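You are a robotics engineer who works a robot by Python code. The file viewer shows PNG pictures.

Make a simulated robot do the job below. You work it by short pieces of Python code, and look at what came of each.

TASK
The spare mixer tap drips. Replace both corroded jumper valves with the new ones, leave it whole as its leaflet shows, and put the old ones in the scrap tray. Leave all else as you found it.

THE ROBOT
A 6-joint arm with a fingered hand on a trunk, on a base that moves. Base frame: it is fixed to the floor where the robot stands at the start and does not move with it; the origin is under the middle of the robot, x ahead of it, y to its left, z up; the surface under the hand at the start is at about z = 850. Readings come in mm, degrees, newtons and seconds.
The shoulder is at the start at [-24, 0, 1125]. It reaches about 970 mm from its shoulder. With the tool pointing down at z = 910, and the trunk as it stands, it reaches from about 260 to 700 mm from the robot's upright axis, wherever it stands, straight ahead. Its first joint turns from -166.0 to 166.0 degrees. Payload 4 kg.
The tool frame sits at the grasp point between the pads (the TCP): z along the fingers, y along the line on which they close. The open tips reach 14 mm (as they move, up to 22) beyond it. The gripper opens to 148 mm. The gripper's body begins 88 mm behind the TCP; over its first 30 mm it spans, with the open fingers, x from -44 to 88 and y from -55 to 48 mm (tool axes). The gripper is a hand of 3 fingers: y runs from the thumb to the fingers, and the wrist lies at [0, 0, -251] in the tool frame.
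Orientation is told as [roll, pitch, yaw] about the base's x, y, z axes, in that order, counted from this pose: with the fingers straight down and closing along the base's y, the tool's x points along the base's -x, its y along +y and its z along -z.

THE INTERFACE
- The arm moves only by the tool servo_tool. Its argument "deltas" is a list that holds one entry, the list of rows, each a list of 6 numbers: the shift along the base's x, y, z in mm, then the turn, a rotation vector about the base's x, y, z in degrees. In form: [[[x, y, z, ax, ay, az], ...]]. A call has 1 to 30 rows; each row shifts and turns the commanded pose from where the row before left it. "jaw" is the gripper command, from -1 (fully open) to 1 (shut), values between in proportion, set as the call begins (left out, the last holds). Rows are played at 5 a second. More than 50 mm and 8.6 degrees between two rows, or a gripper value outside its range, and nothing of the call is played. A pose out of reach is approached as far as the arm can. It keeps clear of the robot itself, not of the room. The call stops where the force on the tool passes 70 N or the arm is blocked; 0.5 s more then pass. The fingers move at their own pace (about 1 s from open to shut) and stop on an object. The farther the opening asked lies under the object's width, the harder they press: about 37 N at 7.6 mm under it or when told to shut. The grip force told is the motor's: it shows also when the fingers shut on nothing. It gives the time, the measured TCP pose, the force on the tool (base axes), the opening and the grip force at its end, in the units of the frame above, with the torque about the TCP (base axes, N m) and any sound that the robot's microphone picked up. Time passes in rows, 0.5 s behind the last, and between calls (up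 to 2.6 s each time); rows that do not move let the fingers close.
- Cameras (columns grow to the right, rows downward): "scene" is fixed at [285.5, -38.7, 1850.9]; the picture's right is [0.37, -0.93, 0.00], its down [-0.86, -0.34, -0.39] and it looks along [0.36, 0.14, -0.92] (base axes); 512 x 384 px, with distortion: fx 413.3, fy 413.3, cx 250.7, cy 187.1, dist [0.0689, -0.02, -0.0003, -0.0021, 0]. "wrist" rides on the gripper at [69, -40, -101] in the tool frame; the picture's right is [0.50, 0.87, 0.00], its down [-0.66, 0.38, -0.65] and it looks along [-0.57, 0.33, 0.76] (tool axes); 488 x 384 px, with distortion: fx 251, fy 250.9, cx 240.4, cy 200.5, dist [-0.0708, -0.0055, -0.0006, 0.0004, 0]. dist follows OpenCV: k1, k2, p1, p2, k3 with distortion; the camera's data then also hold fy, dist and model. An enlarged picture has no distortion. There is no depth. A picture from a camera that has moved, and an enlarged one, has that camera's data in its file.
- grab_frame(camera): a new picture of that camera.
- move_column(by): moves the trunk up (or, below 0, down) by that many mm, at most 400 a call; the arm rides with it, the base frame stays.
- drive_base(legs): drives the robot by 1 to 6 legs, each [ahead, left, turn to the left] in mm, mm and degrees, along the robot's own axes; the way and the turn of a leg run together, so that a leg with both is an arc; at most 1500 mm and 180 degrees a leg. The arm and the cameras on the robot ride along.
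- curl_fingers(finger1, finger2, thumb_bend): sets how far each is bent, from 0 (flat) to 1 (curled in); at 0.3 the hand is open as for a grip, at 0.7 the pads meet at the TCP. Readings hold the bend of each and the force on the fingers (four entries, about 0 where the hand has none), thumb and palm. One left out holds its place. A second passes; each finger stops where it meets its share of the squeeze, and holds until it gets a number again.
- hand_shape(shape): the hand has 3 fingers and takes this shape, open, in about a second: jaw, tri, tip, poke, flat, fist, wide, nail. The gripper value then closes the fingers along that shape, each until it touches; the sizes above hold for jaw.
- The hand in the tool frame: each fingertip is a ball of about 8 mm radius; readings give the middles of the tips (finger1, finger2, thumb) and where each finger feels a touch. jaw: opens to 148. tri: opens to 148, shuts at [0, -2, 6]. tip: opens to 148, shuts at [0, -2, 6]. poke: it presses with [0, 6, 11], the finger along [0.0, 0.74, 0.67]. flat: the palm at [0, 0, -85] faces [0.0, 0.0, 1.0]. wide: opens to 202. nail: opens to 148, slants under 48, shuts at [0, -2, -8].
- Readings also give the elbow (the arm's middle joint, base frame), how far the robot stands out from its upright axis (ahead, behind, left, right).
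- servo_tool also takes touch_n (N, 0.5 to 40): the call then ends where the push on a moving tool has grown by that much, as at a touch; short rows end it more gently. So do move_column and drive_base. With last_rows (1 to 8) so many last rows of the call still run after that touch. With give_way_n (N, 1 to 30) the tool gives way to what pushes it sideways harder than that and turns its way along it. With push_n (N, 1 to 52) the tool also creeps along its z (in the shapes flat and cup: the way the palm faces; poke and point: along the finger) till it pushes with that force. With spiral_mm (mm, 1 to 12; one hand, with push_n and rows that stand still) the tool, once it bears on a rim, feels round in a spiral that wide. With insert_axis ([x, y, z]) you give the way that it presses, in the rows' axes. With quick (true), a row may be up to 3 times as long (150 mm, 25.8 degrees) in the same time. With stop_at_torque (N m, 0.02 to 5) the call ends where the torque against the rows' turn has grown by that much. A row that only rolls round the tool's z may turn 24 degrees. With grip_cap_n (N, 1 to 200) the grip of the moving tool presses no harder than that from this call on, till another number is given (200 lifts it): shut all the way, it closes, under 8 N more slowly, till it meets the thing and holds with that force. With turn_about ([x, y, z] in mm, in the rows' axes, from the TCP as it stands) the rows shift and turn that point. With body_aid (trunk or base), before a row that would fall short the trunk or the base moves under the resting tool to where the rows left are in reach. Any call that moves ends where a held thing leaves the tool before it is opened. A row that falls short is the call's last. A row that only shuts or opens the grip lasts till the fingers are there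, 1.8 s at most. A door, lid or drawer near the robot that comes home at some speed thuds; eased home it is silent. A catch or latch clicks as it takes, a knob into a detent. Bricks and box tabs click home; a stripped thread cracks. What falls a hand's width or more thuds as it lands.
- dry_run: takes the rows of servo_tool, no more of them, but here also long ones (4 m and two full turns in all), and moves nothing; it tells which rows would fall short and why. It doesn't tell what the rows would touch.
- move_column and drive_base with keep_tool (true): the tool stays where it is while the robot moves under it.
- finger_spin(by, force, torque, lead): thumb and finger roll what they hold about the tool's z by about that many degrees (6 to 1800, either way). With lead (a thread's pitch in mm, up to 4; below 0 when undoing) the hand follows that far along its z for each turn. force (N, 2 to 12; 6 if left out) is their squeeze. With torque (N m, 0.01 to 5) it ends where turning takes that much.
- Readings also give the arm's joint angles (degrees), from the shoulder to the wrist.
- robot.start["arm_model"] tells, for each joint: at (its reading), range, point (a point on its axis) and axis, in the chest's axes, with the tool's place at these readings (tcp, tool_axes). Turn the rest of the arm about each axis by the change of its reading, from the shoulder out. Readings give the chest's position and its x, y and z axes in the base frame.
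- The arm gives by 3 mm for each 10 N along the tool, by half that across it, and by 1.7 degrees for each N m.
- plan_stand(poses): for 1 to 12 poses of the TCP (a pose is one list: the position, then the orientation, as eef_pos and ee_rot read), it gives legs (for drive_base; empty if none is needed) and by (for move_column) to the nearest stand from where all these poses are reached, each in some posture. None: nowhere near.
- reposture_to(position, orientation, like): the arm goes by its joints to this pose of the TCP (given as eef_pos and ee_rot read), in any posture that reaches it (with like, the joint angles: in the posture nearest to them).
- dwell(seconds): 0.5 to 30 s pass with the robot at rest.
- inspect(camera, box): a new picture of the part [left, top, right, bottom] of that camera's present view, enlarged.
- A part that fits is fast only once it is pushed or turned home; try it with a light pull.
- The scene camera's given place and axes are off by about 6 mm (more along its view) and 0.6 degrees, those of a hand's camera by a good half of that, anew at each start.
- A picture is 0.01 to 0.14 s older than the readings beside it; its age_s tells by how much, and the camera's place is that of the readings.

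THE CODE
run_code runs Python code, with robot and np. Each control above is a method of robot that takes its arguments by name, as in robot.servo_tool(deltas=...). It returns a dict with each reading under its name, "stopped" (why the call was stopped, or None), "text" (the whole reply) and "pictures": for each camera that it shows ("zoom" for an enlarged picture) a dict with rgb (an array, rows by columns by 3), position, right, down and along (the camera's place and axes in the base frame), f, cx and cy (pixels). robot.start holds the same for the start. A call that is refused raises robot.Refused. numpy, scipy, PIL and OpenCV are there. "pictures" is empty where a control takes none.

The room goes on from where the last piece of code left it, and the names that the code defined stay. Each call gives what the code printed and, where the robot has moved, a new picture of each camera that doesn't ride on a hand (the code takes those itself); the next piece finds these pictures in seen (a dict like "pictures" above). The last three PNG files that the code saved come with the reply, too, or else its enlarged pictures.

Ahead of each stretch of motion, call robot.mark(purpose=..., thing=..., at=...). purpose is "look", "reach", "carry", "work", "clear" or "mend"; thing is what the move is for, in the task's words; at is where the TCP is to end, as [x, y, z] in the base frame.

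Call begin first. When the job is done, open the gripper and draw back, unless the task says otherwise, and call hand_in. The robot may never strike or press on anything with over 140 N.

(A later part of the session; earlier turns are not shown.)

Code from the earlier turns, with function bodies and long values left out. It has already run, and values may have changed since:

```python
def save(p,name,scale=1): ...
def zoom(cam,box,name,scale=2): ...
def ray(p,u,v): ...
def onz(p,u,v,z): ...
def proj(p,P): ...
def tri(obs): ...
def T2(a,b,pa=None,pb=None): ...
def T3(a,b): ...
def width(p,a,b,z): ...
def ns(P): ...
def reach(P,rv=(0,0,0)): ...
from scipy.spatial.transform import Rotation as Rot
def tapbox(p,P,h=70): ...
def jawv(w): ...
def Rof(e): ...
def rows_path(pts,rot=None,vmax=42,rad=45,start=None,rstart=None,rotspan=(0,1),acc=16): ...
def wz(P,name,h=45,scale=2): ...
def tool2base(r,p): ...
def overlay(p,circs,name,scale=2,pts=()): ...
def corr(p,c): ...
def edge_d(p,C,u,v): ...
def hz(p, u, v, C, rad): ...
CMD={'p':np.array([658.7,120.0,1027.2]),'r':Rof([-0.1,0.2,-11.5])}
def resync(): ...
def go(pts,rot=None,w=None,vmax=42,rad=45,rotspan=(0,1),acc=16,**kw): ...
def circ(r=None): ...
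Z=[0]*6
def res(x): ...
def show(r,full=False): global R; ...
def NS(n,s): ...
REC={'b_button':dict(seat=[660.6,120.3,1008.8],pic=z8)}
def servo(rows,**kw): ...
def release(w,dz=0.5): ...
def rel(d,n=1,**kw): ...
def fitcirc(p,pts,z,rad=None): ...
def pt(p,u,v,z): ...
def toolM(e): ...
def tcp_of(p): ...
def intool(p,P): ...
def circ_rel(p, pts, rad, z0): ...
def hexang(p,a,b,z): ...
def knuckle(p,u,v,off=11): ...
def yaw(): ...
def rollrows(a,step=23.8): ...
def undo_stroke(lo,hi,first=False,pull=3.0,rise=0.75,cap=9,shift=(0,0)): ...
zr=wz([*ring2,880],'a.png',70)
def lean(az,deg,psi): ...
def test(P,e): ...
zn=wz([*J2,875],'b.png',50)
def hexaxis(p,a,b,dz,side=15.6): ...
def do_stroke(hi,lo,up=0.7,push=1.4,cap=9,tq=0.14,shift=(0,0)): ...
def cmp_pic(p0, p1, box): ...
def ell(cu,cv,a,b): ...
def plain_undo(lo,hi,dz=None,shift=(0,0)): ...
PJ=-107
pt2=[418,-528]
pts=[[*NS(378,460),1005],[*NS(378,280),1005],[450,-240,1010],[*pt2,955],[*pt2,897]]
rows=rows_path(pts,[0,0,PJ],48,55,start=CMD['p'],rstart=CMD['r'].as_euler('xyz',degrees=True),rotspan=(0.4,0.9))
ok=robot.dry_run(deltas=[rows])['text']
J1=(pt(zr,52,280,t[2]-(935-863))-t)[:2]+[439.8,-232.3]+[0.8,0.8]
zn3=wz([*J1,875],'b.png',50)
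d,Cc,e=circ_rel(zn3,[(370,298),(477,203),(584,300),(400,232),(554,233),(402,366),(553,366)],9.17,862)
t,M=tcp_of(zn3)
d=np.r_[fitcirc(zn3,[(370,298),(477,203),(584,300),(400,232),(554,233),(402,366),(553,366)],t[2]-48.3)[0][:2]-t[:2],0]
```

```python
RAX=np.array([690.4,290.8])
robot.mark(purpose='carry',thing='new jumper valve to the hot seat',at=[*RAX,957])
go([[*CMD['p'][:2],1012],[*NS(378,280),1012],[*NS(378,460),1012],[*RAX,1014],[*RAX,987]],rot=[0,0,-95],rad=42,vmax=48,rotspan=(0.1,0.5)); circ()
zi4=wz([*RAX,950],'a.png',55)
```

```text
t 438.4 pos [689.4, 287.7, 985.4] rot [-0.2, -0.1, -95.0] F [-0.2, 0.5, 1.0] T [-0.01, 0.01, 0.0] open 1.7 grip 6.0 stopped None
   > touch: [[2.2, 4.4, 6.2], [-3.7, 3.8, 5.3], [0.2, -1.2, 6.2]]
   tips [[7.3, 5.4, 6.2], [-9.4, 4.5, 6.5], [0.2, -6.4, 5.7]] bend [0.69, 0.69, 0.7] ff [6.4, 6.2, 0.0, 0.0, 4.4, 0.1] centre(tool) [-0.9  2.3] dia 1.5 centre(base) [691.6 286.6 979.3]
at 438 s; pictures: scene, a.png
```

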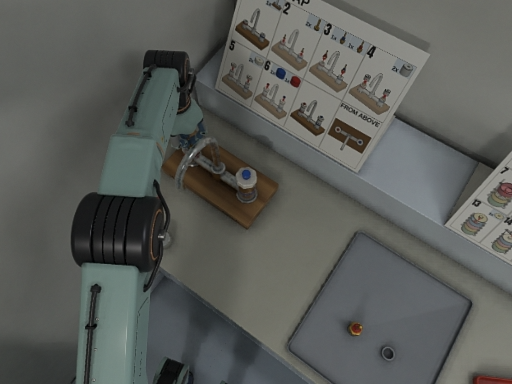

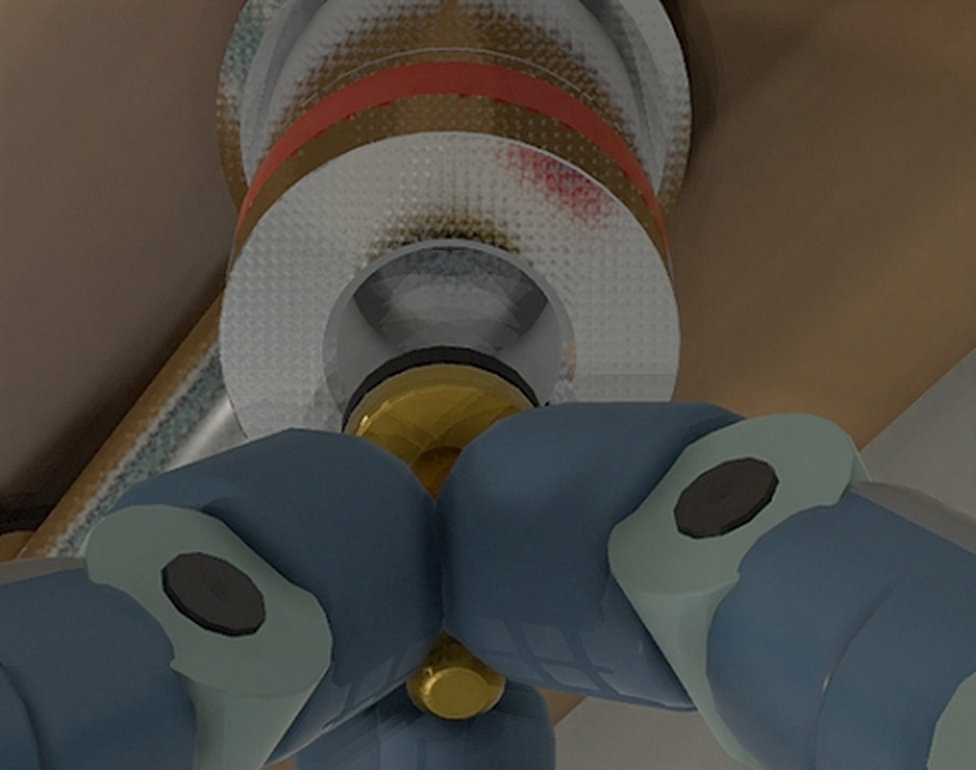

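```python
d,Cc,e=circ_rel(zi4,[(220,335),(450,131),(680,338),(278,198),(622,200),(240,425),(672,398)],21.5,940); print('bore',d,Cc,e)
t,M=tcp_of(zi4)
h=fitcirc(zi4,[(444,346),(382,366),(506,366),(349,402),(538,403)],t[2]-32.3,9.17)[0]-t[:2]; print('held',h,'stem top',pt(zi4,455,692,t[2]+2.2)-t)
sh=d[:2]-h
if np.linalg.norm(sh)<3.5:
    z0=CMD['p'][2]
    servo([[*sh,-4,0,0,0]]+[[0,0,-4,0,0,0]]*6+[[0,0,-2,0,0,0]]*3,touch_n=2.2); circ(); print('sank',z0-CMD['p'][2],'expected',-d[2]-15)
    zi5=wz([*RAX,945],'a.png',55)
```

```text
bore [  1.1   1.7 -43.8] [690.4 288.8 940.3] 0.06323928092724174
held [ 1.5 -0.3] stem top [ 2.9 -0.5  2.2]
t 441.0 pos [688.6, 291.4, 957.0] rot [-0.1, 0.0, -95.0] F [-0.7, 0.6, 2.2] T [0.01, 0.02, -0.01] open 1.8 grip 6.1 stopped stopped in row 10: the force on the tool changed by as much as was asked; the commanded pose now lies on the row's line, as far along as the tool got
   > touch: [[3.5, 3.5, 6.1], [-3.5, 3.3, 5.5], [0.2, -0.6, 5.7]]
   > stopped in row 10: the force on the tool changed by as much as was asked; the commanded pose now lies on the row's line, as far along as the tool got
   tips [[7.3, 5.4, 6.2], [-9.4, 4.5, 6.5], [0.1, -7.1, 6.3]] bend [0.69, 0.69, 0.7] ff [6.6, 6.5, 0.0, 0.0, 4.3, 0.0] centre(tool) [-0.9  1.8] dia 1.9 centre(base) [690.3 290.4 950.7]
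sank 30.0 expected 28.78003713114947
at 441 s; pictures: scene, a.png
```

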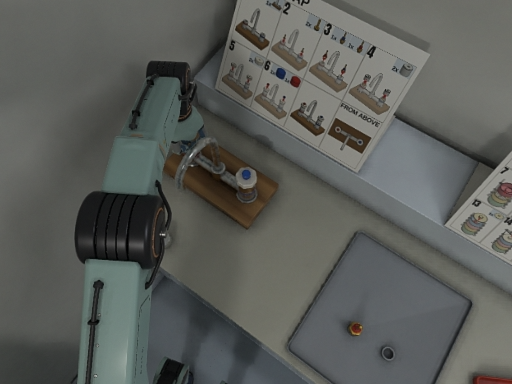

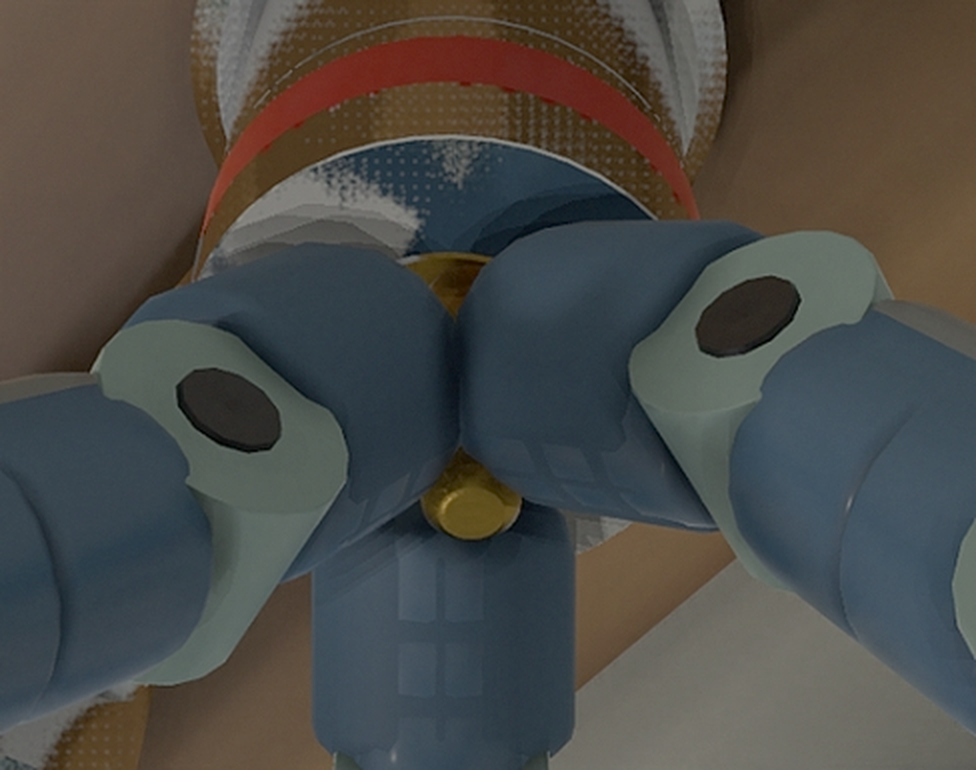

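```python
print(CMD['p'])
robot.mark(purpose='clear',thing='new hot jumper valve',at=[*CMD['p'][:2],975])
servo([Z],jaw=jawv(31))
go([[*CMD['p'][:2],975]],vmax=16)
zi6=wz([*RAX,950],'a.png',60)
```

```text
[690.  292.8 957. ]
t 442.1 pos [688.8, 291.5, 956.7] rot [-0.1, 0.0, -95.0] F [-0.6, -0.1, -0.4] T [-0.03, 0.0, 0.0] open 31.4 grip 0.0 stopped None
   > mean force: [-0.04, 0.05, 0.53]
t 443.0 pos [689.8, 290.3, 973.1] rot [-0.1, 0.0, -95.0] F [-0.3, -0.1, -0.3] T [-0.02, 0.03, 0.02] open 31.6 grip 0.0 stopped None
at 443 s; pictures: scene, a.png
```

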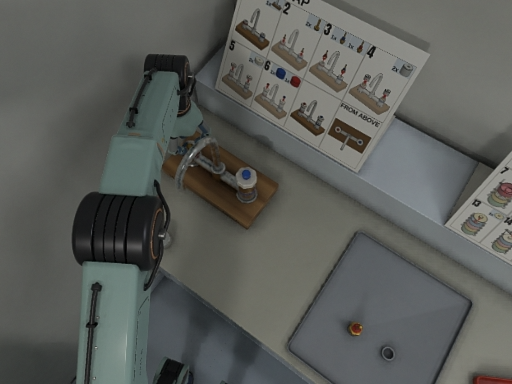

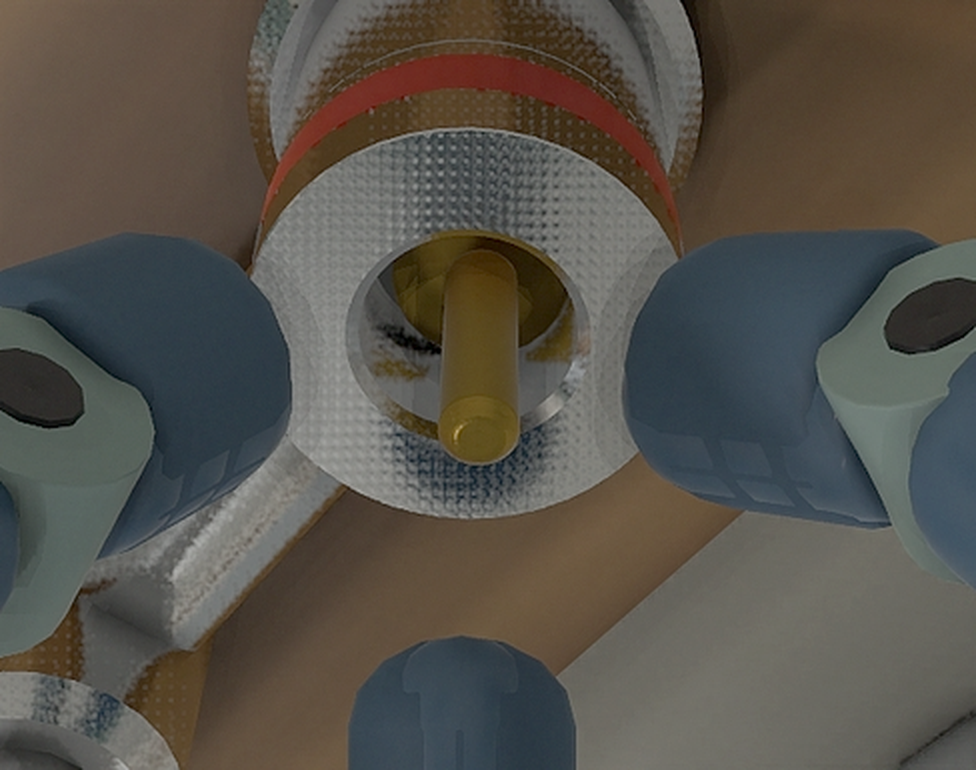

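```python
d,Cc,e=circ_rel(zi6,[(468,127),(315,180),(253,265),(622,182),(682,262),(470,518),(330,476),(610,476)],21.5,940); print(d,Cc,e)
STEM=pt(zi6,479,438,Cc[2]+16.5)-Cc; print('stem off',STEM); RAX=CMD['p'][:2]+d[:2]; print(RAX)
P=REC['r_head']['park']+[0,-0.3,-2]
robot.mark(purpose='reach',thing='hot headwork',at=list(P))
go([[*CMD['p'][:2],1003],[*NS(378,460),1003],[*NS(378,280),1003],[*P[:2],995],P],rot=[0,0,-11],rad=42,vmax=48,rotspan=(0.4,0.85))
zg2=wz([*P[:2],890],'a.png',60)
print(cmp_pic(REC['r_head']['parkpic'],zg2,[330,90,560,420]))
```

```text
[  0.4  -0.1 -32.1] [691.3 290.5 940.6] 0.10326537073756725
stem off [ 1.   0.5 16.5]
[690.4 292.7]
t 448.6 pos [439.7, -230.2, 897.0] rot [0.4, 0.0, -10.6] F [-0.4, -0.2, 0.4] T [0.01, -0.01, -0.03] open 31.6 grip 0.1 stopped None
(array([2.6, 2.1]), 0.919446587562561)
at 449 s; pictures: scene, a.png
```

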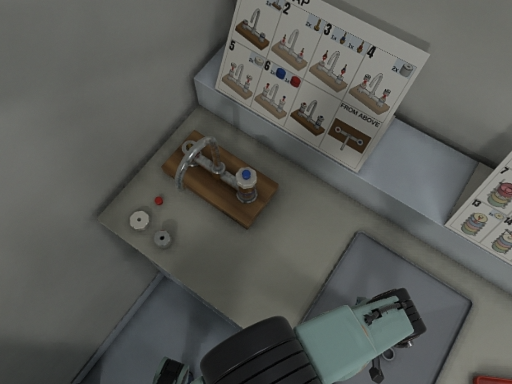

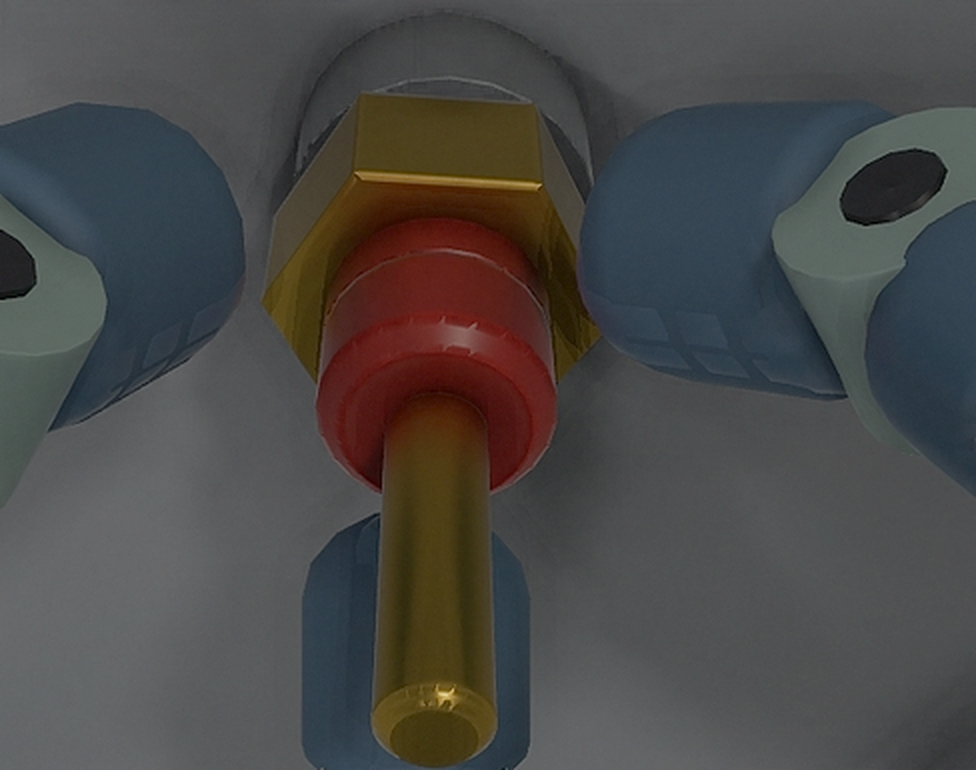

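```python
servo([[-0.3,1.9,0,0,0,0]])
servo([Z,Z,Z],jaw=1,grip_cap_n=9); circ()
RAX=np.array([690.6,291.3])
robot.mark(purpose='carry',thing='hot headwork',at=[*RAX,978])
go([[*CMD['p'][:2],1000],[*NS(375,280),1020],[*NS(375,463),1025],[*NS(560,461),1030],[*RAX,1030],[*RAX,1006]],rot=[0,0,-15],rad=42,vmax=46,acc=12); circ()
zh=wz([*RAX,960],'a.png',55)
```

```text
t 449.2 pos [439.4, -228.4, 897.8] rot [0.4, 0.0, -10.6] F [-0.6, -0.1, 0.1] T [-0.02, -0.03, 0.01] open 31.6 grip 0.0 stopped None
t 450.7 pos [439.3, -228.4, 897.6] rot [0.4, 0.0, -10.6] F [-1.6, 0.6, 0.5] T [-0.02, 0.0, -0.01] open 14.3 grip 6.5 stopped None
   > mean force: [-0.17, 0.16, 0.03]
   > touch: [[8.0, 4.4, 5.9], [-9.6, 3.5, 5.5], [-1.3, -9.5, 5.4]]
   tips [[13.5, 6.8, 6.3], [-13.4, 8.1, 6.1], [0.1, -15.4, 5.6]] bend [0.66, 0.66, 0.66] ff [5.7, 5.3, 0.1, 0.0, 5.9, 0.0] centre(tool) [-0.3 -0. ] dia 14.8 centre(base) [ 439.6 -228.4  891.6]
t 455.9 pos [690.6, 288.1, 1005.3] rot [0.2, 0.1, -14.8] F [0.1, 1.8, -1.0] T [-0.03, 0.02, 0.04] open 15.5 grip 8.5 stopped None
   > touch: [[6.1, 2.6, 5.3], [-10.2, 4.8, 6.0], [-1.0, -10.8, 5.2]]
   tips [[10.5, 6.4, 4.2], [-14.4, 7.8, 5.1], [0.2, -15.0, 4.8]] bend [0.68, 0.66, 0.65] ff [5.6, 9.4, 0.1, 0.0, 8.5, 0.0] centre(tool) [-2.4 -0.6] dia 13.3 centre(base) [ 692.8  287.  1000.6]
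at 456 s; pictures: scene, a.png
```

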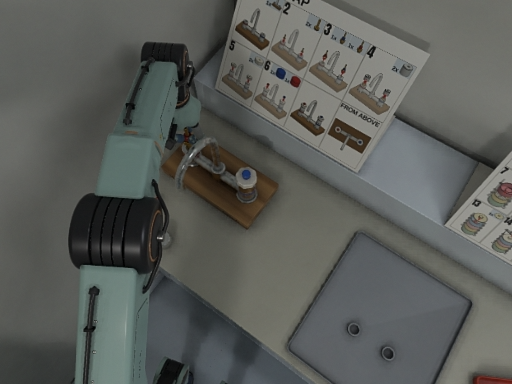

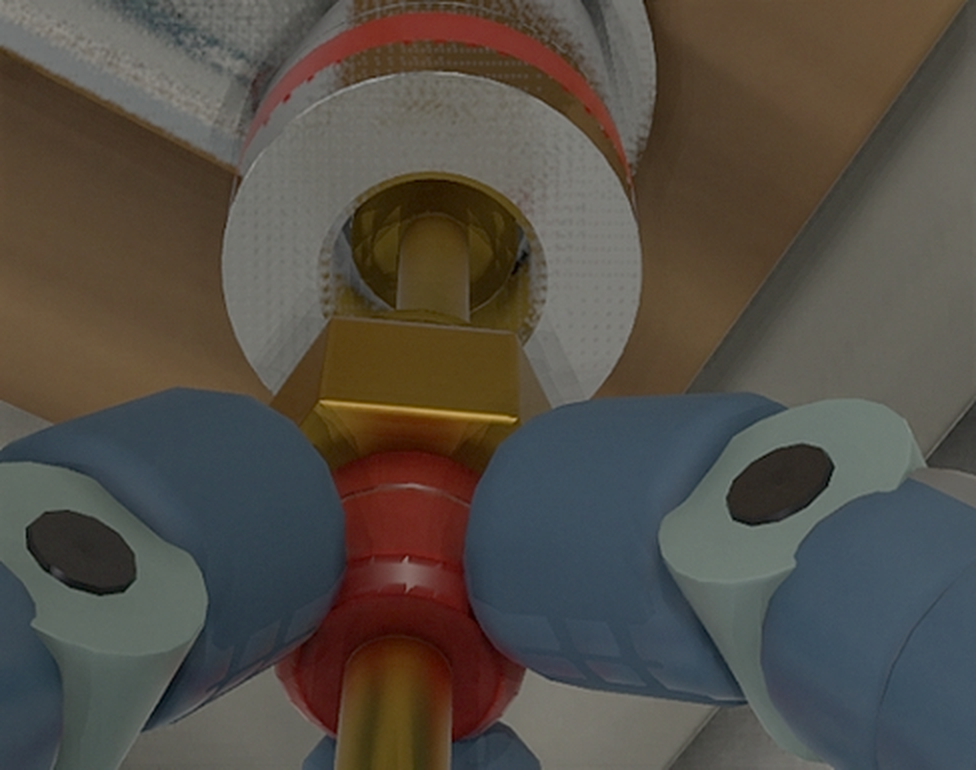

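```python
d,Cc,e=circ_rel(zh,[(222,265),(432,71),(642,270),(276,130),(590,132),(255,375),(612,372)],21.5,940); print('bore',d,e)
t,M=tcp_of(zh)
for dz in (29,30,31,32): print(dz,hexaxis(zh,(330,319),(516,334),dz),hexaxis(zh,(319,404),(517,420),dz-13))
print('collar top',[fitcirc(zh,[(275,670),(523,680),(400,556),(335,735),(462,738)],t[2]-dz)[0]-[*t[:2],0] for dz in (0,1,2)])
print('thread end',[fitcirc(zh,[(368,319),(410,310),(462,322)],t[2]-dz,9.5)[0]-t[:2] for dz in (38,39,40,41)])
```

```text
bore [ -0.9   0.1 -62.7] 0.27879540292899563
29 (array([ 0.7, -1.1]), np.float64(15.39)) (array([ 1.3, -1.3]), np.float64(15.29))
30 (array([ 1.2, -1. ]), np.float64(15.51)) (array([ 1.8, -1.1]), np.float64(15.42))
31 (array([ 1.6, -0.9]), np.float64(15.63)) (array([ 2.4, -1. ]), np.float64(15.55))
32 (array([ 2.1, -0.8]), np.float64(15.74)) (array([ 2.9, -0.9]), np.float64(15.68))
collar top [array([-0.6, -1.9,  9.2]), array([ 0.1, -1.7,  9.3]), array([ 0.9, -1.5,  9.4])]
thread end [array([-0.2, -1.4]), array([ 0.2, -1.2]), array([ 0.7, -1.1]), array([ 1.2, -1. ])]
at 456 s; pictures: none, as the robot has not moved
```

```python
z0=CMD['p'][2]
servo([[-1.5,1.4,-2,0,0,0]]+[[0,0,-3,0,0,0]]*9,touch_n=3); circ(); print('sank',z0-CMD['p'][2])
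zh2=wz([*RAX,960],'a.png',60)
```

```text
t 458.4 pos [688.2, 289.8, 980.7] rot [0.2, 0.0, -14.8] F [-1.1, -0.3, 0.4] T [-0.03, 0.04, -0.01] open 16.1 grip 8.9 stopped stopped in row 10: the force on the tool changed by as much as was asked; the commanded pose now lies on the row's line, as far along as the tool got
   > touch: [[5.6, 2.8, 5.2], [-10.3, 4.4, 4.8], [-1.4, -9.9, 5.2]]
   > stopped in row 10: the force on the tool changed by as much as was asked; the commanded pose now lies on the row's line, as far along as the tool got
   tips [[11.5, 7.4, 4.7], [-14.1, 7.9, 4.5], [0.2, -15.0, 4.8]] bend [0.68, 0.66, 0.65] ff [4.8, 9.3, 0.0, 0.0, 9.6, 0.0] centre(tool) [-1.5 -0.1] dia 13.9 centre(base) [689.6 289.3 976. ]
sank 25.25
at 458 s; pictures: scene, a.png
```

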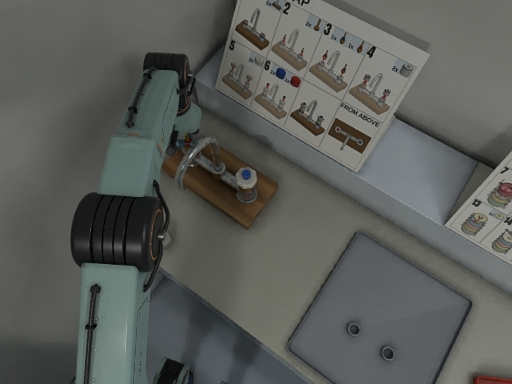

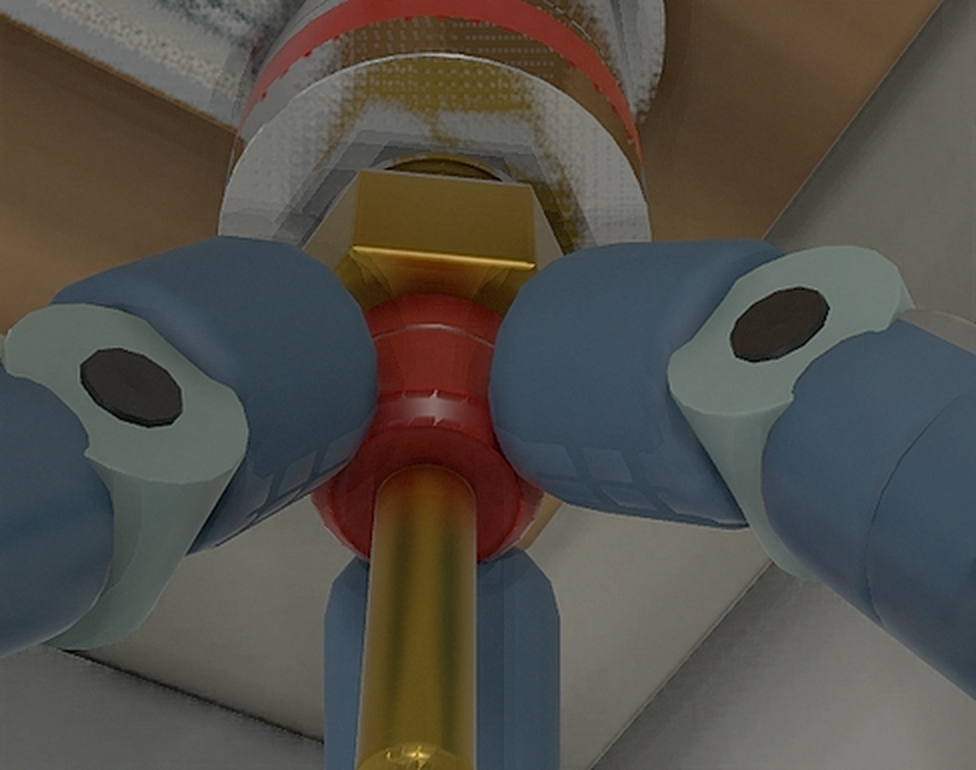

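```python
o=np.array([0.7,-1.2,0]); AX=CMD['p']+o; a=-156-yaw()
robot.mark(purpose='work',thing='hot headwork: screw in',at=[*AX[:2],972])
r=servo([[0,0,-1.5,0,0,0]]+[[0,0,0,0,0,a/17]]*17,turn_about=o.tolist(),stop_at_torque=0.15); circ()
if not r['stopped']:
    now=AX+Rot.from_euler('z',a,degrees=True).apply(-o); CMD['p'][:2]=now[:2]
    r=do_stroke(-15,-156,up=0.3,shift=AX[:2]-now[:2]); nin=2
    if not r['stopped']:
        r=do_stroke(-15,-156); nin=3
        servo([[0,0,2,0,0,0],[0,0,1.5,0,0,0],Z,Z,Z]); circ()
print(CMD['p'])
zh4=wz([*RAX,960],'a.png',60)
```

```text
t 462.5 pos [691.4, 289.4, 978.9] rot [0.0, 0.1, -155.9] F [3.3, 1.4, -0.1] T [0.0, -0.04, 0.04] open 17.0 grip 8.7 stopped None
   > touch: [[7.9, 3.8, 4.9], [-9.3, 5.6, 4.2], [-0.2, -9.0, 4.7]]
   tips [[13.6, 6.7, 5.2], [-13.0, 7.5, 5.2], [0.2, -15.0, 4.8]] bend [0.67, 0.67, 0.65] ff [5.2, 9.5, 0.0, 0.0, 9.1, 0.0] centre(tool) [0.1 0.1] dia 14.1 centre(base) [691.5 289.4 973.8]
t 465.2 pos [689.5, 288.7, 978.9] rot [0.3, 0.1, -14.5] F [-0.4, 1.1, 0.8] T [0.04, 0.02, -0.02] open 28.3 grip 0.0 stopped None
t 468.5 pos [689.5, 289.6, 978.1] rot [0.0, 0.1, -155.9] F [3.4, -0.1, 1.0] T [0.01, -0.02, 0.06] open 16.0 grip 8.9 stopped None
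   > touch: [[8.5, 3.6, 5.0], [-8.0, 5.0, 5.7], [-0.8, -8.6, 4.9]]
t 471.1 pos [689.9, 288.8, 978.6] rot [0.1, 0.1, -14.5] F [-0.1, -0.3, -0.2] T [-0.01, 0.0, 0.01] open 29.5 grip 0.0 stopped None
t 474.4 pos [689.8, 288.6, 977.6] rot [0.0, 0.2, -156.0] F [3.7, 1.0, 0.9] T [0.02, -0.03, 0.0] open 17.0 grip 8.6 stopped None
   > touch: [[7.8, 4.1, 5.3], [-7.9, 4.6, 5.1], [-0.9, -10.6, 5.0]]
t 475.5 pos [689.8, 288.8, 978.0] rot [0.2, -0.1, -156.0] F [4.4, -1.0, -5.2] T [-0.03, -0.01, 0.05] open 17.1 grip 8.7 stopped None
   > mean force: [4.72, -0.56, -5.14]
   > touch: [[8.4, 3.9, 5.2], [-7.7, 5.0, 4.7], [-0.6, -9.0, 4.5]]
   tips [[12.7, 6.8, 4.4], [-12.0, 8.0, 5.6], [-0.3, -15.1, 5.0]] bend [0.67, 0.66, 0.65] ff [7.9, 7.8, 0.0, 0.0, 6.1, 0.0] centre(tool) [-0.  -0.5] dia 13.3 centre(base) [689.6 289.2 973. ]
[689.8 291.5 981. ]
at 476 s; pictures: scene, a.png
```

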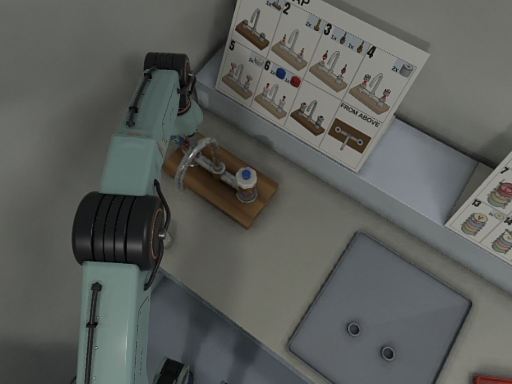

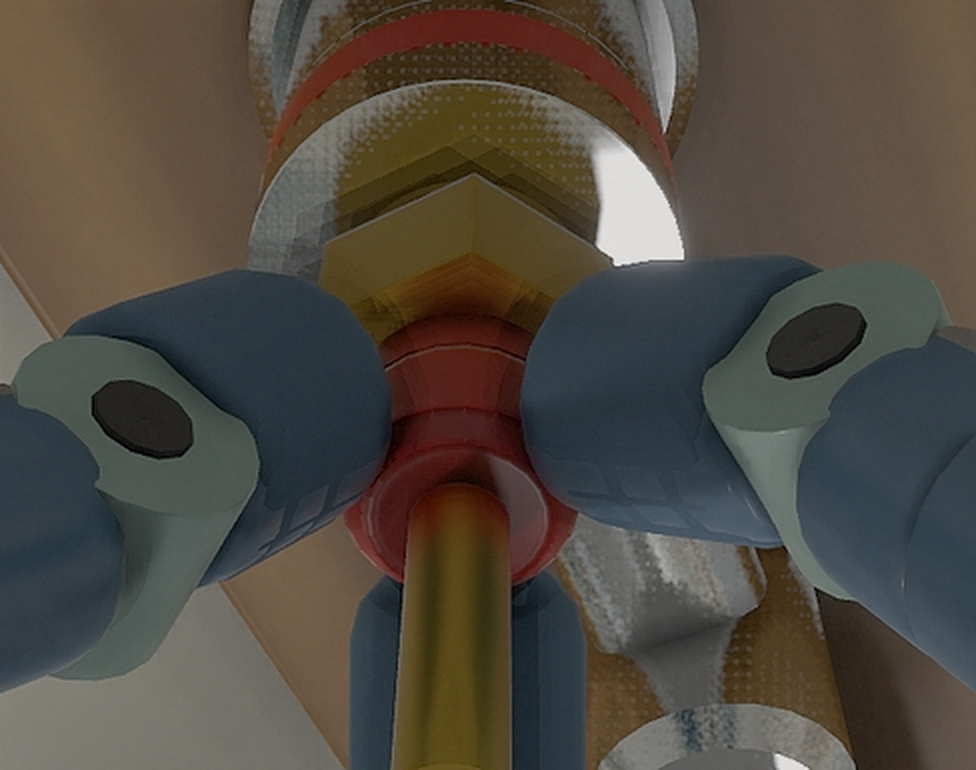

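```python
for i in range(6):
    r=do_stroke(-15,-156,up=-3.8 if i==0 else 0.7,shift=(1.0,0.1) if i==0 else (0,0),tq=0.12); nin+=1
    if r['stopped'] or np.hypot(*r['ft_force'][:2])>6: break
print(nin,CMD['p']); circ()
zh5=wz([*RAX,960],'a.png',60)
```

```text
t 479.0 pos [690.6, 288.1, 976.8] rot [0.5, 0.2, -14.5] F [-0.4, -0.8, -0.4] T [0.02, 0.0, 0.02] open 29.5 grip 0.0 stopped None
t 482.3 pos [691.7, 289.9, 975.9] rot [-0.3, -0.1, -155.8] F [1.3, -0.6, 0.6] T [-0.02, 0.0, 0.03] open 16.0 grip 6.6 stopped None
   > touch: [[8.4, 5.0, 4.9], [-8.1, 4.9, 4.8], [0.4, -8.2, 5.3]]
t 485.0 pos [691.0, 289.4, 976.1] rot [0.2, -0.1, -14.6] F [0.2, 0.4, 0.4] T [0.02, -0.02, 0.0] open 28.4 grip 0.1 stopped None
t 488.3 pos [689.5, 288.5, 974.5] rot [0.1, -0.1, -155.7] F [-2.2, -1.5, -0.4] T [-0.02, 0.0, 0.04] open 17.0 grip 9.1 stopped None
   > touch: [[8.1, 3.7, 5.5], [-8.3, 4.8, 5.9], [1.6, -10.1, 6.0]]
t 491.0 pos [689.6, 289.2, 975.4] rot [0.4, 0.0, -14.3] F [0.4, 0.1, -0.3] T [0.0, 0.02, -0.01] open 28.9 grip 0.1 stopped None
t 493.9 pos [691.5, 289.5, 974.7] rot [-0.1, 0.0, -155.8] F [1.6, -1.7, 0.4] T [0.01, -0.01, 0.03] open 14.6 grip 8.2 stopped None
   > touch: [[7.8, 5.5, 5.5], [-7.1, 6.0, 5.9], [0.7, -9.4, 5.7]]
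t 496.6 pos [690.3, 288.3, 975.2] rot [0.1, 0.1, -14.3] F [-0.3, 0.9, 0.6] T [0.03, -0.01, -0.03] open 27.1 grip 0.1 stopped None
t 499.9 pos [688.7, 289.3, 974.6] rot [0.0, -0.2, -155.7] F [-0.6, 1.0, -0.2] T [-0.01, -0.01, 0.01] open 15.0 grip 8.8 stopped None
   > touch: [[8.3, 4.8, 6.3], [-7.8, 6.1, 6.1], [0.7, -9.4, 5.6]]
t 502.5 pos [688.7, 289.2, 975.0] rot [0.4, -0.1, -14.4] F [0.5, -0.9, -0.7] T [0.02, 0.0, 0.02] open 28.7 grip 0.0 stopped None
t 505.8 pos [691.6, 288.4, 971.3] rot [0.0, -0.3, -155.6] F [1.0, -1.1, 1.0] T [-0.01, 0.0, 0.04] open 15.1 grip 6.0 stopped None
   > touch: [[8.8, 4.6, 5.7], [-8.0, 4.8, 6.2], [0.3, -10.5, 4.7]]
t 508.5 pos [690.1, 288.8, 973.1] rot [0.4, 0.0, -14.2] F [0.0, 0.7, 0.4] T [0.0, -0.01, 0.0] open 27.4 grip 0.0 stopped None
t 511.8 pos [690.7, 287.7, 972.7] rot [-0.2, -0.2, -156.0] F [0.7, 0.2, -0.4] T [0.0, -0.02, 0.03] open 14.0 grip 6.5 stopped None
   > touch: [[7.8, 4.7, 6.0], [-8.6, 3.8, 5.2], [-0.7, -9.7, 5.9]]
9 [690.8 291.6 972.3]
   tips [[13.3, 7.4, 4.8], [-13.9, 7.1, 6.0], [0.3, -15.6, 5.9]] bend [0.67, 0.66, 0.66] ff [8.0, 8.9, 0.0, 0.0, 8.2, 0.0] centre(tool) [-0.2 -0.1] dia 15.0 centre(base) [690.4 287.7 967.1]
at 512 s; pictures: scene, a.png
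```

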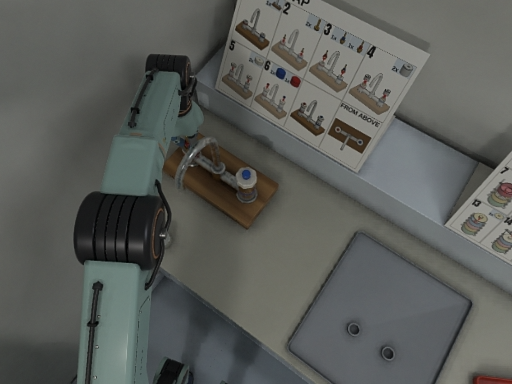

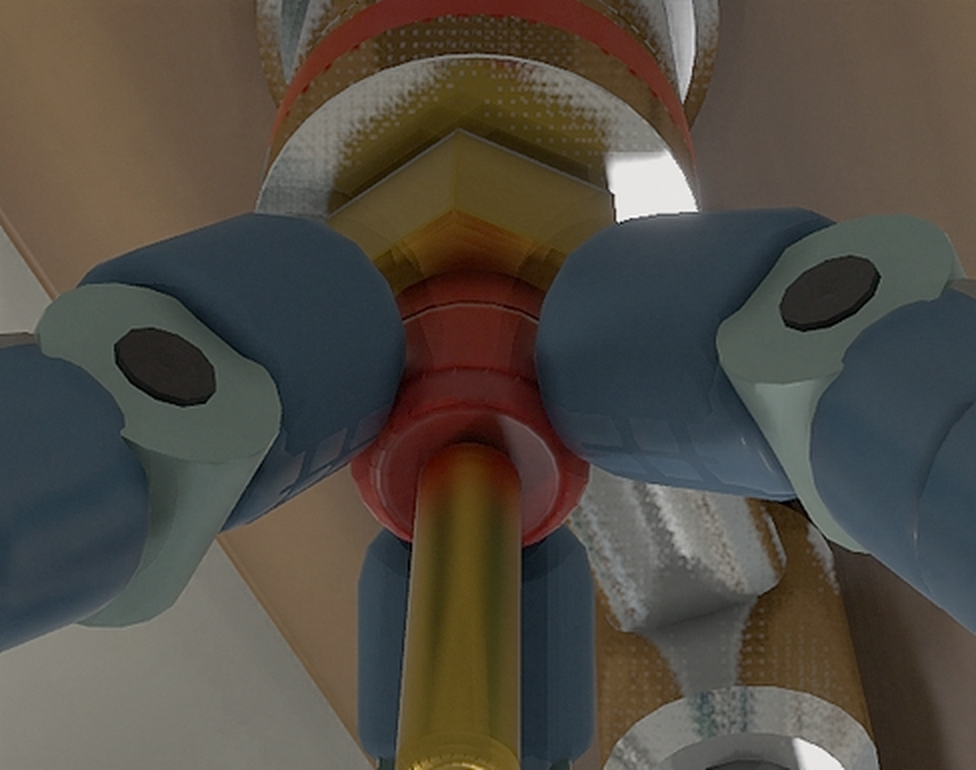

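```python
for i in range(3):
    servo([Z,[0,0,0.5,0,0,0]]+rollrows(-15-yaw()),jaw=jawv(28))
    r=servo([Z,Z,[0,0,-1.2,0,0,0]]+rollrows(-156-yaw(),step=20.5 if i==0 else 13),jaw=1,grip_cap_n=9,stop_at_torque=0.1); nin+=1
    if r['stopped'] or r['ft_torque'][2]>0.09: break
print(nin,CMD['p'],yaw()); circ()
zh6=wz([*RAX,960],'a.png',60)
```

```text
t 514.5 pos [690.6, 287.8, 973.0] rot [0.2, -0.1, -14.4] F [0.2, 0.6, -0.9] T [-0.02, 0.0, 0.0] open 28.7 grip 0.2 stopped None
t 517.4 pos [691.2, 289.5, 971.0] rot [0.1, -0.1, -155.4] F [-0.2, -0.2, -0.1] T [0.0, -0.01, 0.01] open 14.6 grip 9.0 stopped None
   > touch: [[7.6, 4.7, 5.8], [-8.1, 4.1, 6.4], [0.4, -9.5, 6.3]]
t 520.0 pos [689.5, 288.9, 971.5] rot [0.2, 0.1, -14.4] F [-0.3, 0.3, 0.1] T [0.0, 0.0, -0.02] open 27.7 grip 0.1 stopped None
t 523.4 pos [689.2, 289.2, 970.1] rot [0.1, -0.1, -102.9] F [1.5, 0.7, 0.7] T [0.02, -0.03, 0.15] open 13.9 grip 9.0 stopped stopped in row 11: the torque grew by the amount asked; the commanded pose is now the measured one
   > touch: [[7.5, 3.9, 5.1], [-8.2, 7.6, 6.5], [-0.2, -8.9, 6.1]]
   > stopped in row 11: the torque grew by the amount asked; the commanded pose is now the measured one
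11 [690.8 291.6 970.9] -102.90000000000002
   tips [[13.2, 6.2, 4.9], [-10.6, 9.5, 6.1], [0.1, -13.7, 6.1]] bend [0.67, 0.66, 0.66] ff [7.9, 11.4, 0.0, 0.0, 9.1, 0.0] centre(tool) [0.3 0.4] dia 12.3 centre(base) [689.7 289.4 964.4]
at 523 s; pictures: scene, a.png
```

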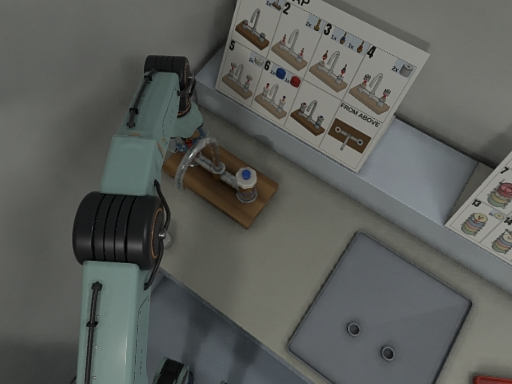

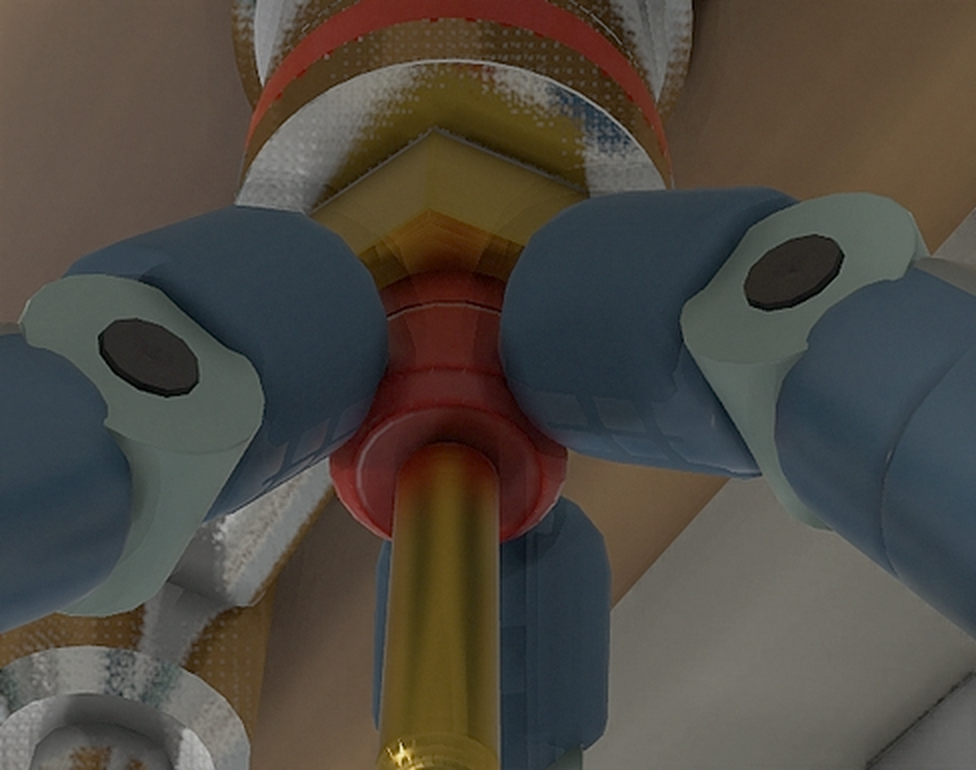

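```python
resync()
robot.mark(purpose='reach',thing='hot headwork: its flats',at=[*RAX,956])
servo([Z],jaw=jawv(42))
zh7=wz([*RAX,960],'a.png',60)
print(hexang(zh6,(435,127),(588,195),940.5))
```

```text
t 524.6 pos [689.0, 288.8, 969.8] rot [0.0, -0.2, -103.2] F [0.3, 0.1, 0.0] T [0.02, 0.0, 0.02] open 42.4 grip 0.2 stopped None
   > mean force: [0.59, 0.35, 0.61]
(np.float64(21.19564381904476), np.float64(15.284457165642788))
at 525 s; pictures: scene, a.png
```

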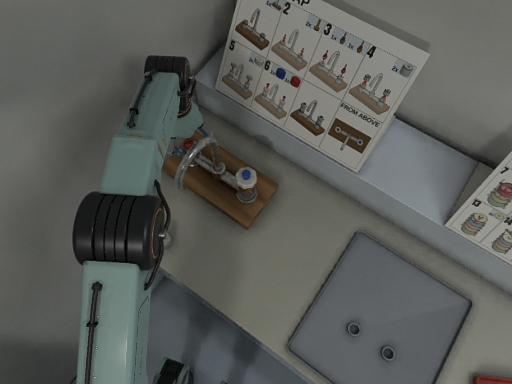

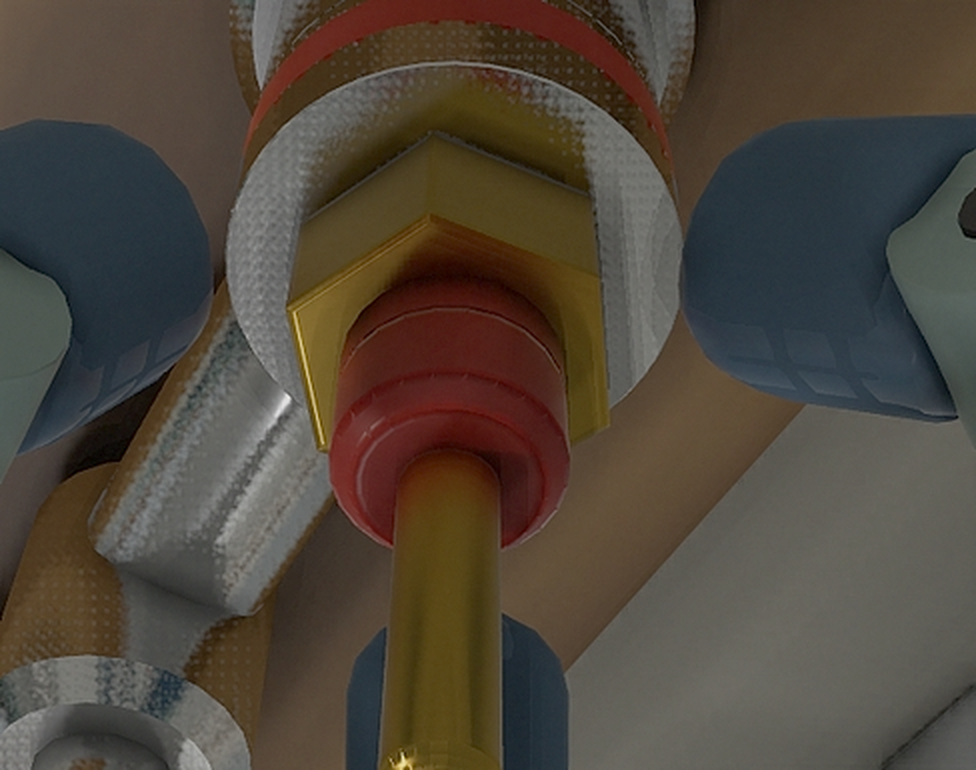

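```python
d,Cc,e=circ_rel(zh7,[(455,62),(300,113),(226,245),(610,116),(683,250),(275,380),(630,392)],21.5,940); ha=hexang(zh7,(433,132),(592,198),Cc[2]); print(d,Cc,e,ha)
go([CMD['p']+[d[0],d[1],d[2]+15.4]],rot=[0,0,ha[0]-90+1],vmax=10)
zh8=wz([*RAX,955],'a.png',60)
```

```text
[  0.2   0.1 -28.6] [690.7 289.4 939.6] 0.07935792736371283 (np.float64(22.496232802619232), np.float64(15.68782003023583))
t 526.1 pos [690.3, 288.4, 958.5] rot [0.1, -0.1, -66.7] F [0.1, 0.6, 0.0] T [0.04, 0.01, 0.02] open 42.4 grip 0.1 stopped None
at 526 s; pictures: scene, a.png
```

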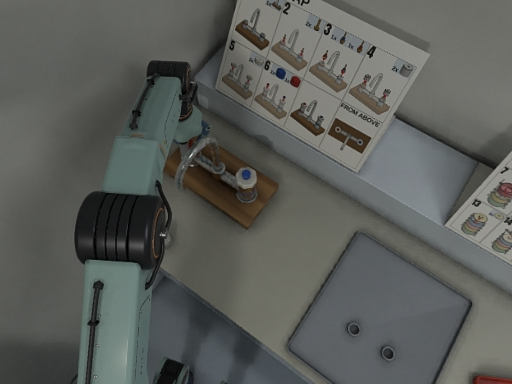

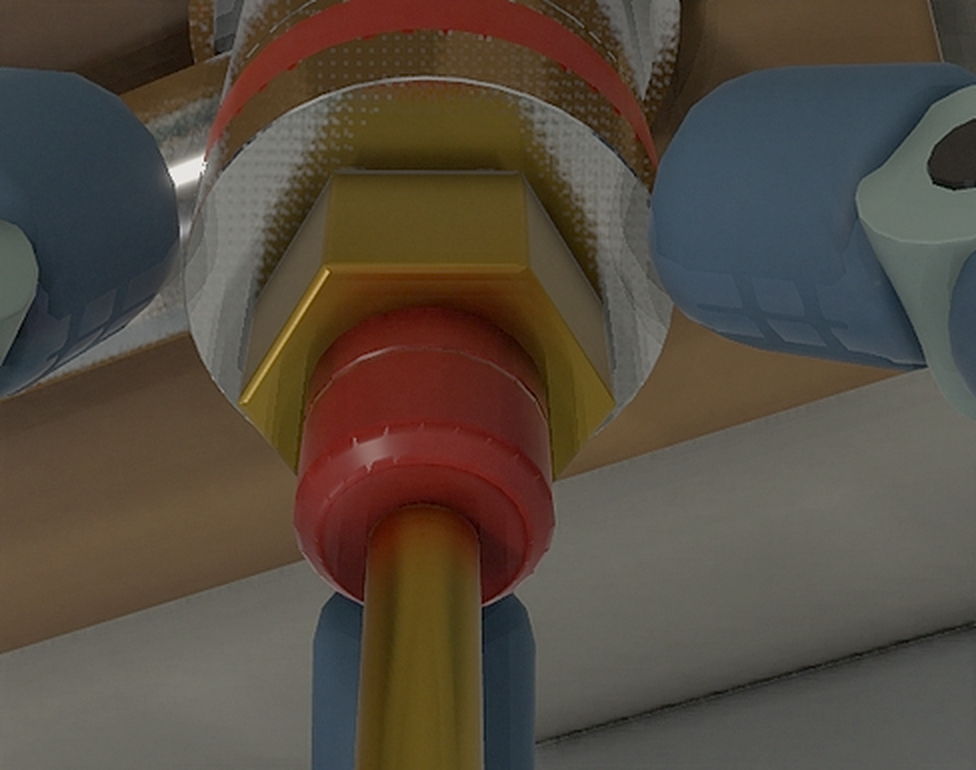

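```python
d,Cc,e=circ_rel(zh8,[(432,76),(275,125),(185,265),(592,128),(672,310),(232,398),(630,402)],21.5,940); print(d,Cc,e)
dd=np.array([d[0],d[1],d[2]+15.2])
if np.linalg.norm(dd)<3.5:
    robot.mark(purpose='work',thing='hot headwork: tighten',at=list(CMD['p']+dd))
    servo([[*dd,0,0,0],Z,Z,Z,Z],jaw=1,grip_cap_n=18); circ()
    servo([[0,0,0,0,0,-3]]*12,stop_at_torque=0.42); circ()
    zh9=wz([*RAX,955],'a.png',60)
```

```text
[  0.7   0.9 -16.3] [691.  288.5 939.9] 0.17827576831994918
t 527.5 pos [689.1, 290.0, 956.0] rot [0.0, -0.1, -66.8] F [-1.3, -1.1, -0.2] T [-0.02, 0.03, 0.01] open 21.6 grip 12.6 stopped None
   > mean force: [-0.35, -0.19, 0.39]
   > touch: [[11.7, 5.5, 5.1], [-12.2, 7.1, 6.4], [0.0, -13.3, 6.7]]
   tips [[15.4, 8.9, 4.5], [-16.9, 9.7, 6.0], [-0.3, -17.9, 6.0]] bend [0.65, 0.64, 0.64] ff [10.1, 10.8, 0.0, 0.0, 12.1, 0.0] centre(tool) [-1.   0.5] dia 20.8 centre(base) [689.9 289.3 950.5]
t 531.2 pos [689.5, 288.2, 956.2] rot [-0.2, -0.4, -93.5] F [0.9, -1.1, 0.1] T [-0.05, 0.03, 0.37] open 21.4 grip 18.1 stopped stopped in row 11: the torque grew by the amount asked; the commanded pose is now the measured one
   > touch: [[12.0, 6.2, 4.8], [-11.4, 7.4, 6.4], [0.5, -13.6, 6.4]]
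   > stopped in row 11: the torque grew by the amount asked; the commanded pose is now the measured one
   tips [[15.9, 6.6, 5.1], [-15.1, 9.8, 6.4], [-0.3, -17.9, 6.0]] bend [0.65, 0.65, 0.64] ff [18.2, 18.0, 0.0, 0.0, 20.6, 0.0] centre(tool) [-0.5 -0.2] dia 19.4 centre(base) [689.3 287.7 950.4]
at 531 s; pictures: scene, a.png
```

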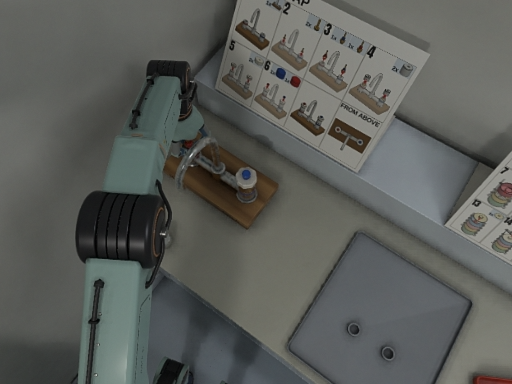

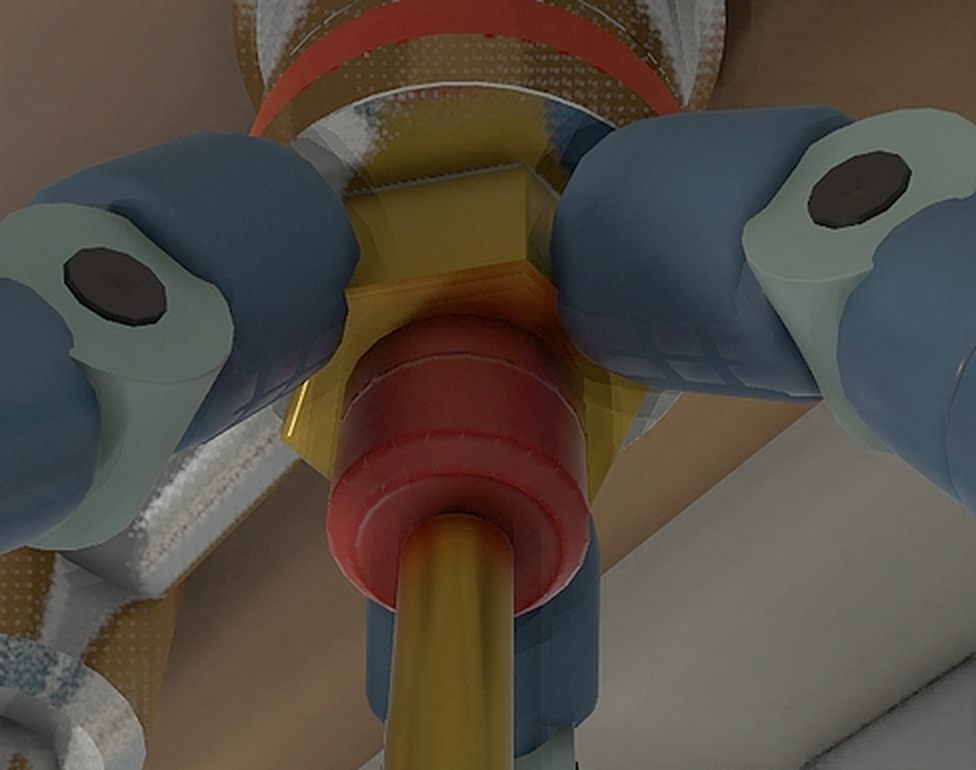

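```python
resync()
robot.mark(purpose='work',thing='hot headwork',at=[689.5,288.2,956.2])
r=servo([[0,0,0,0,0,-1.5]]*4+[Z],stop_at_torque=0.13)
print(r['text'])
zh10=wz([690.3,289,950],'a.png',45)
```

```text
t 532.3 pos [689.4, 288.1, 956.2] rot [-0.2, -0.6, -95.0] F [-0.2, -0.5, -0.1] T [-0.04, -0.01, 0.49] open 21.4 grip 18.4 stopped stopped in row 3: the torque grew by the amount asked; the commanded pose is now the measured one
   > touch: [[12.2, 5.5, 4.5], [-10.9, 6.8, 5.8], [1.1, -13.1, 6.2]]
   > stopped in row 3: the torque grew by the amount asked; the commanded pose is now the measured one
time: 532.3
eef_pos: [689.4, 288.1, 956.2]
ee_rot: [-0.2, -0.6, -95.0]
ft_force: [-0.2, -0.5, -0.1]
ft_torque: [-0.04, -0.01, 0.49]
opening: 21.4
finger_force: 18.4
shape: tip
bend: [0.65, 0.65, 0.64]
finger forces: [19.4, 18.9, 0.0, 0.1, 21.2, 0.1]
fingertips: [[15.9, 6.6, 5.1], [-15.0, 10.3, 6.5], [-0.3, -17.9, 6.0]]
touch: [[12.2, 5.5, 4.5], [-10.9, 6.8, 5.8], [1.1, -13.1, 6.2]]
joint angles: [-18.3, 47.3, 0.0, 59.3, -3.0, 66.6, 24.3]
elbow: [378.7, 187.0, 1311.3]
joints allow a turn about the tool's z of: [140.0, -190.0]
trunk travel left (down, up): [-275.0, 42.0]
robot x, y, heading: [90.4, 88.8, 0.2]
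stands out: [654.0, 278.0, 345.0, 260.0]
chest position: [34.3, 90.8, 1129.2]
chest axes: [[0.9912, -0.0017, -0.1322], [0.0018, 1.0, 0.0], [0.1322, -0.0002, 0.9912]]
stopped in row 3: the torque grew by the amount asked; the commanded pose is now the measured one
at 532 s; pictures: scene, a.png
```

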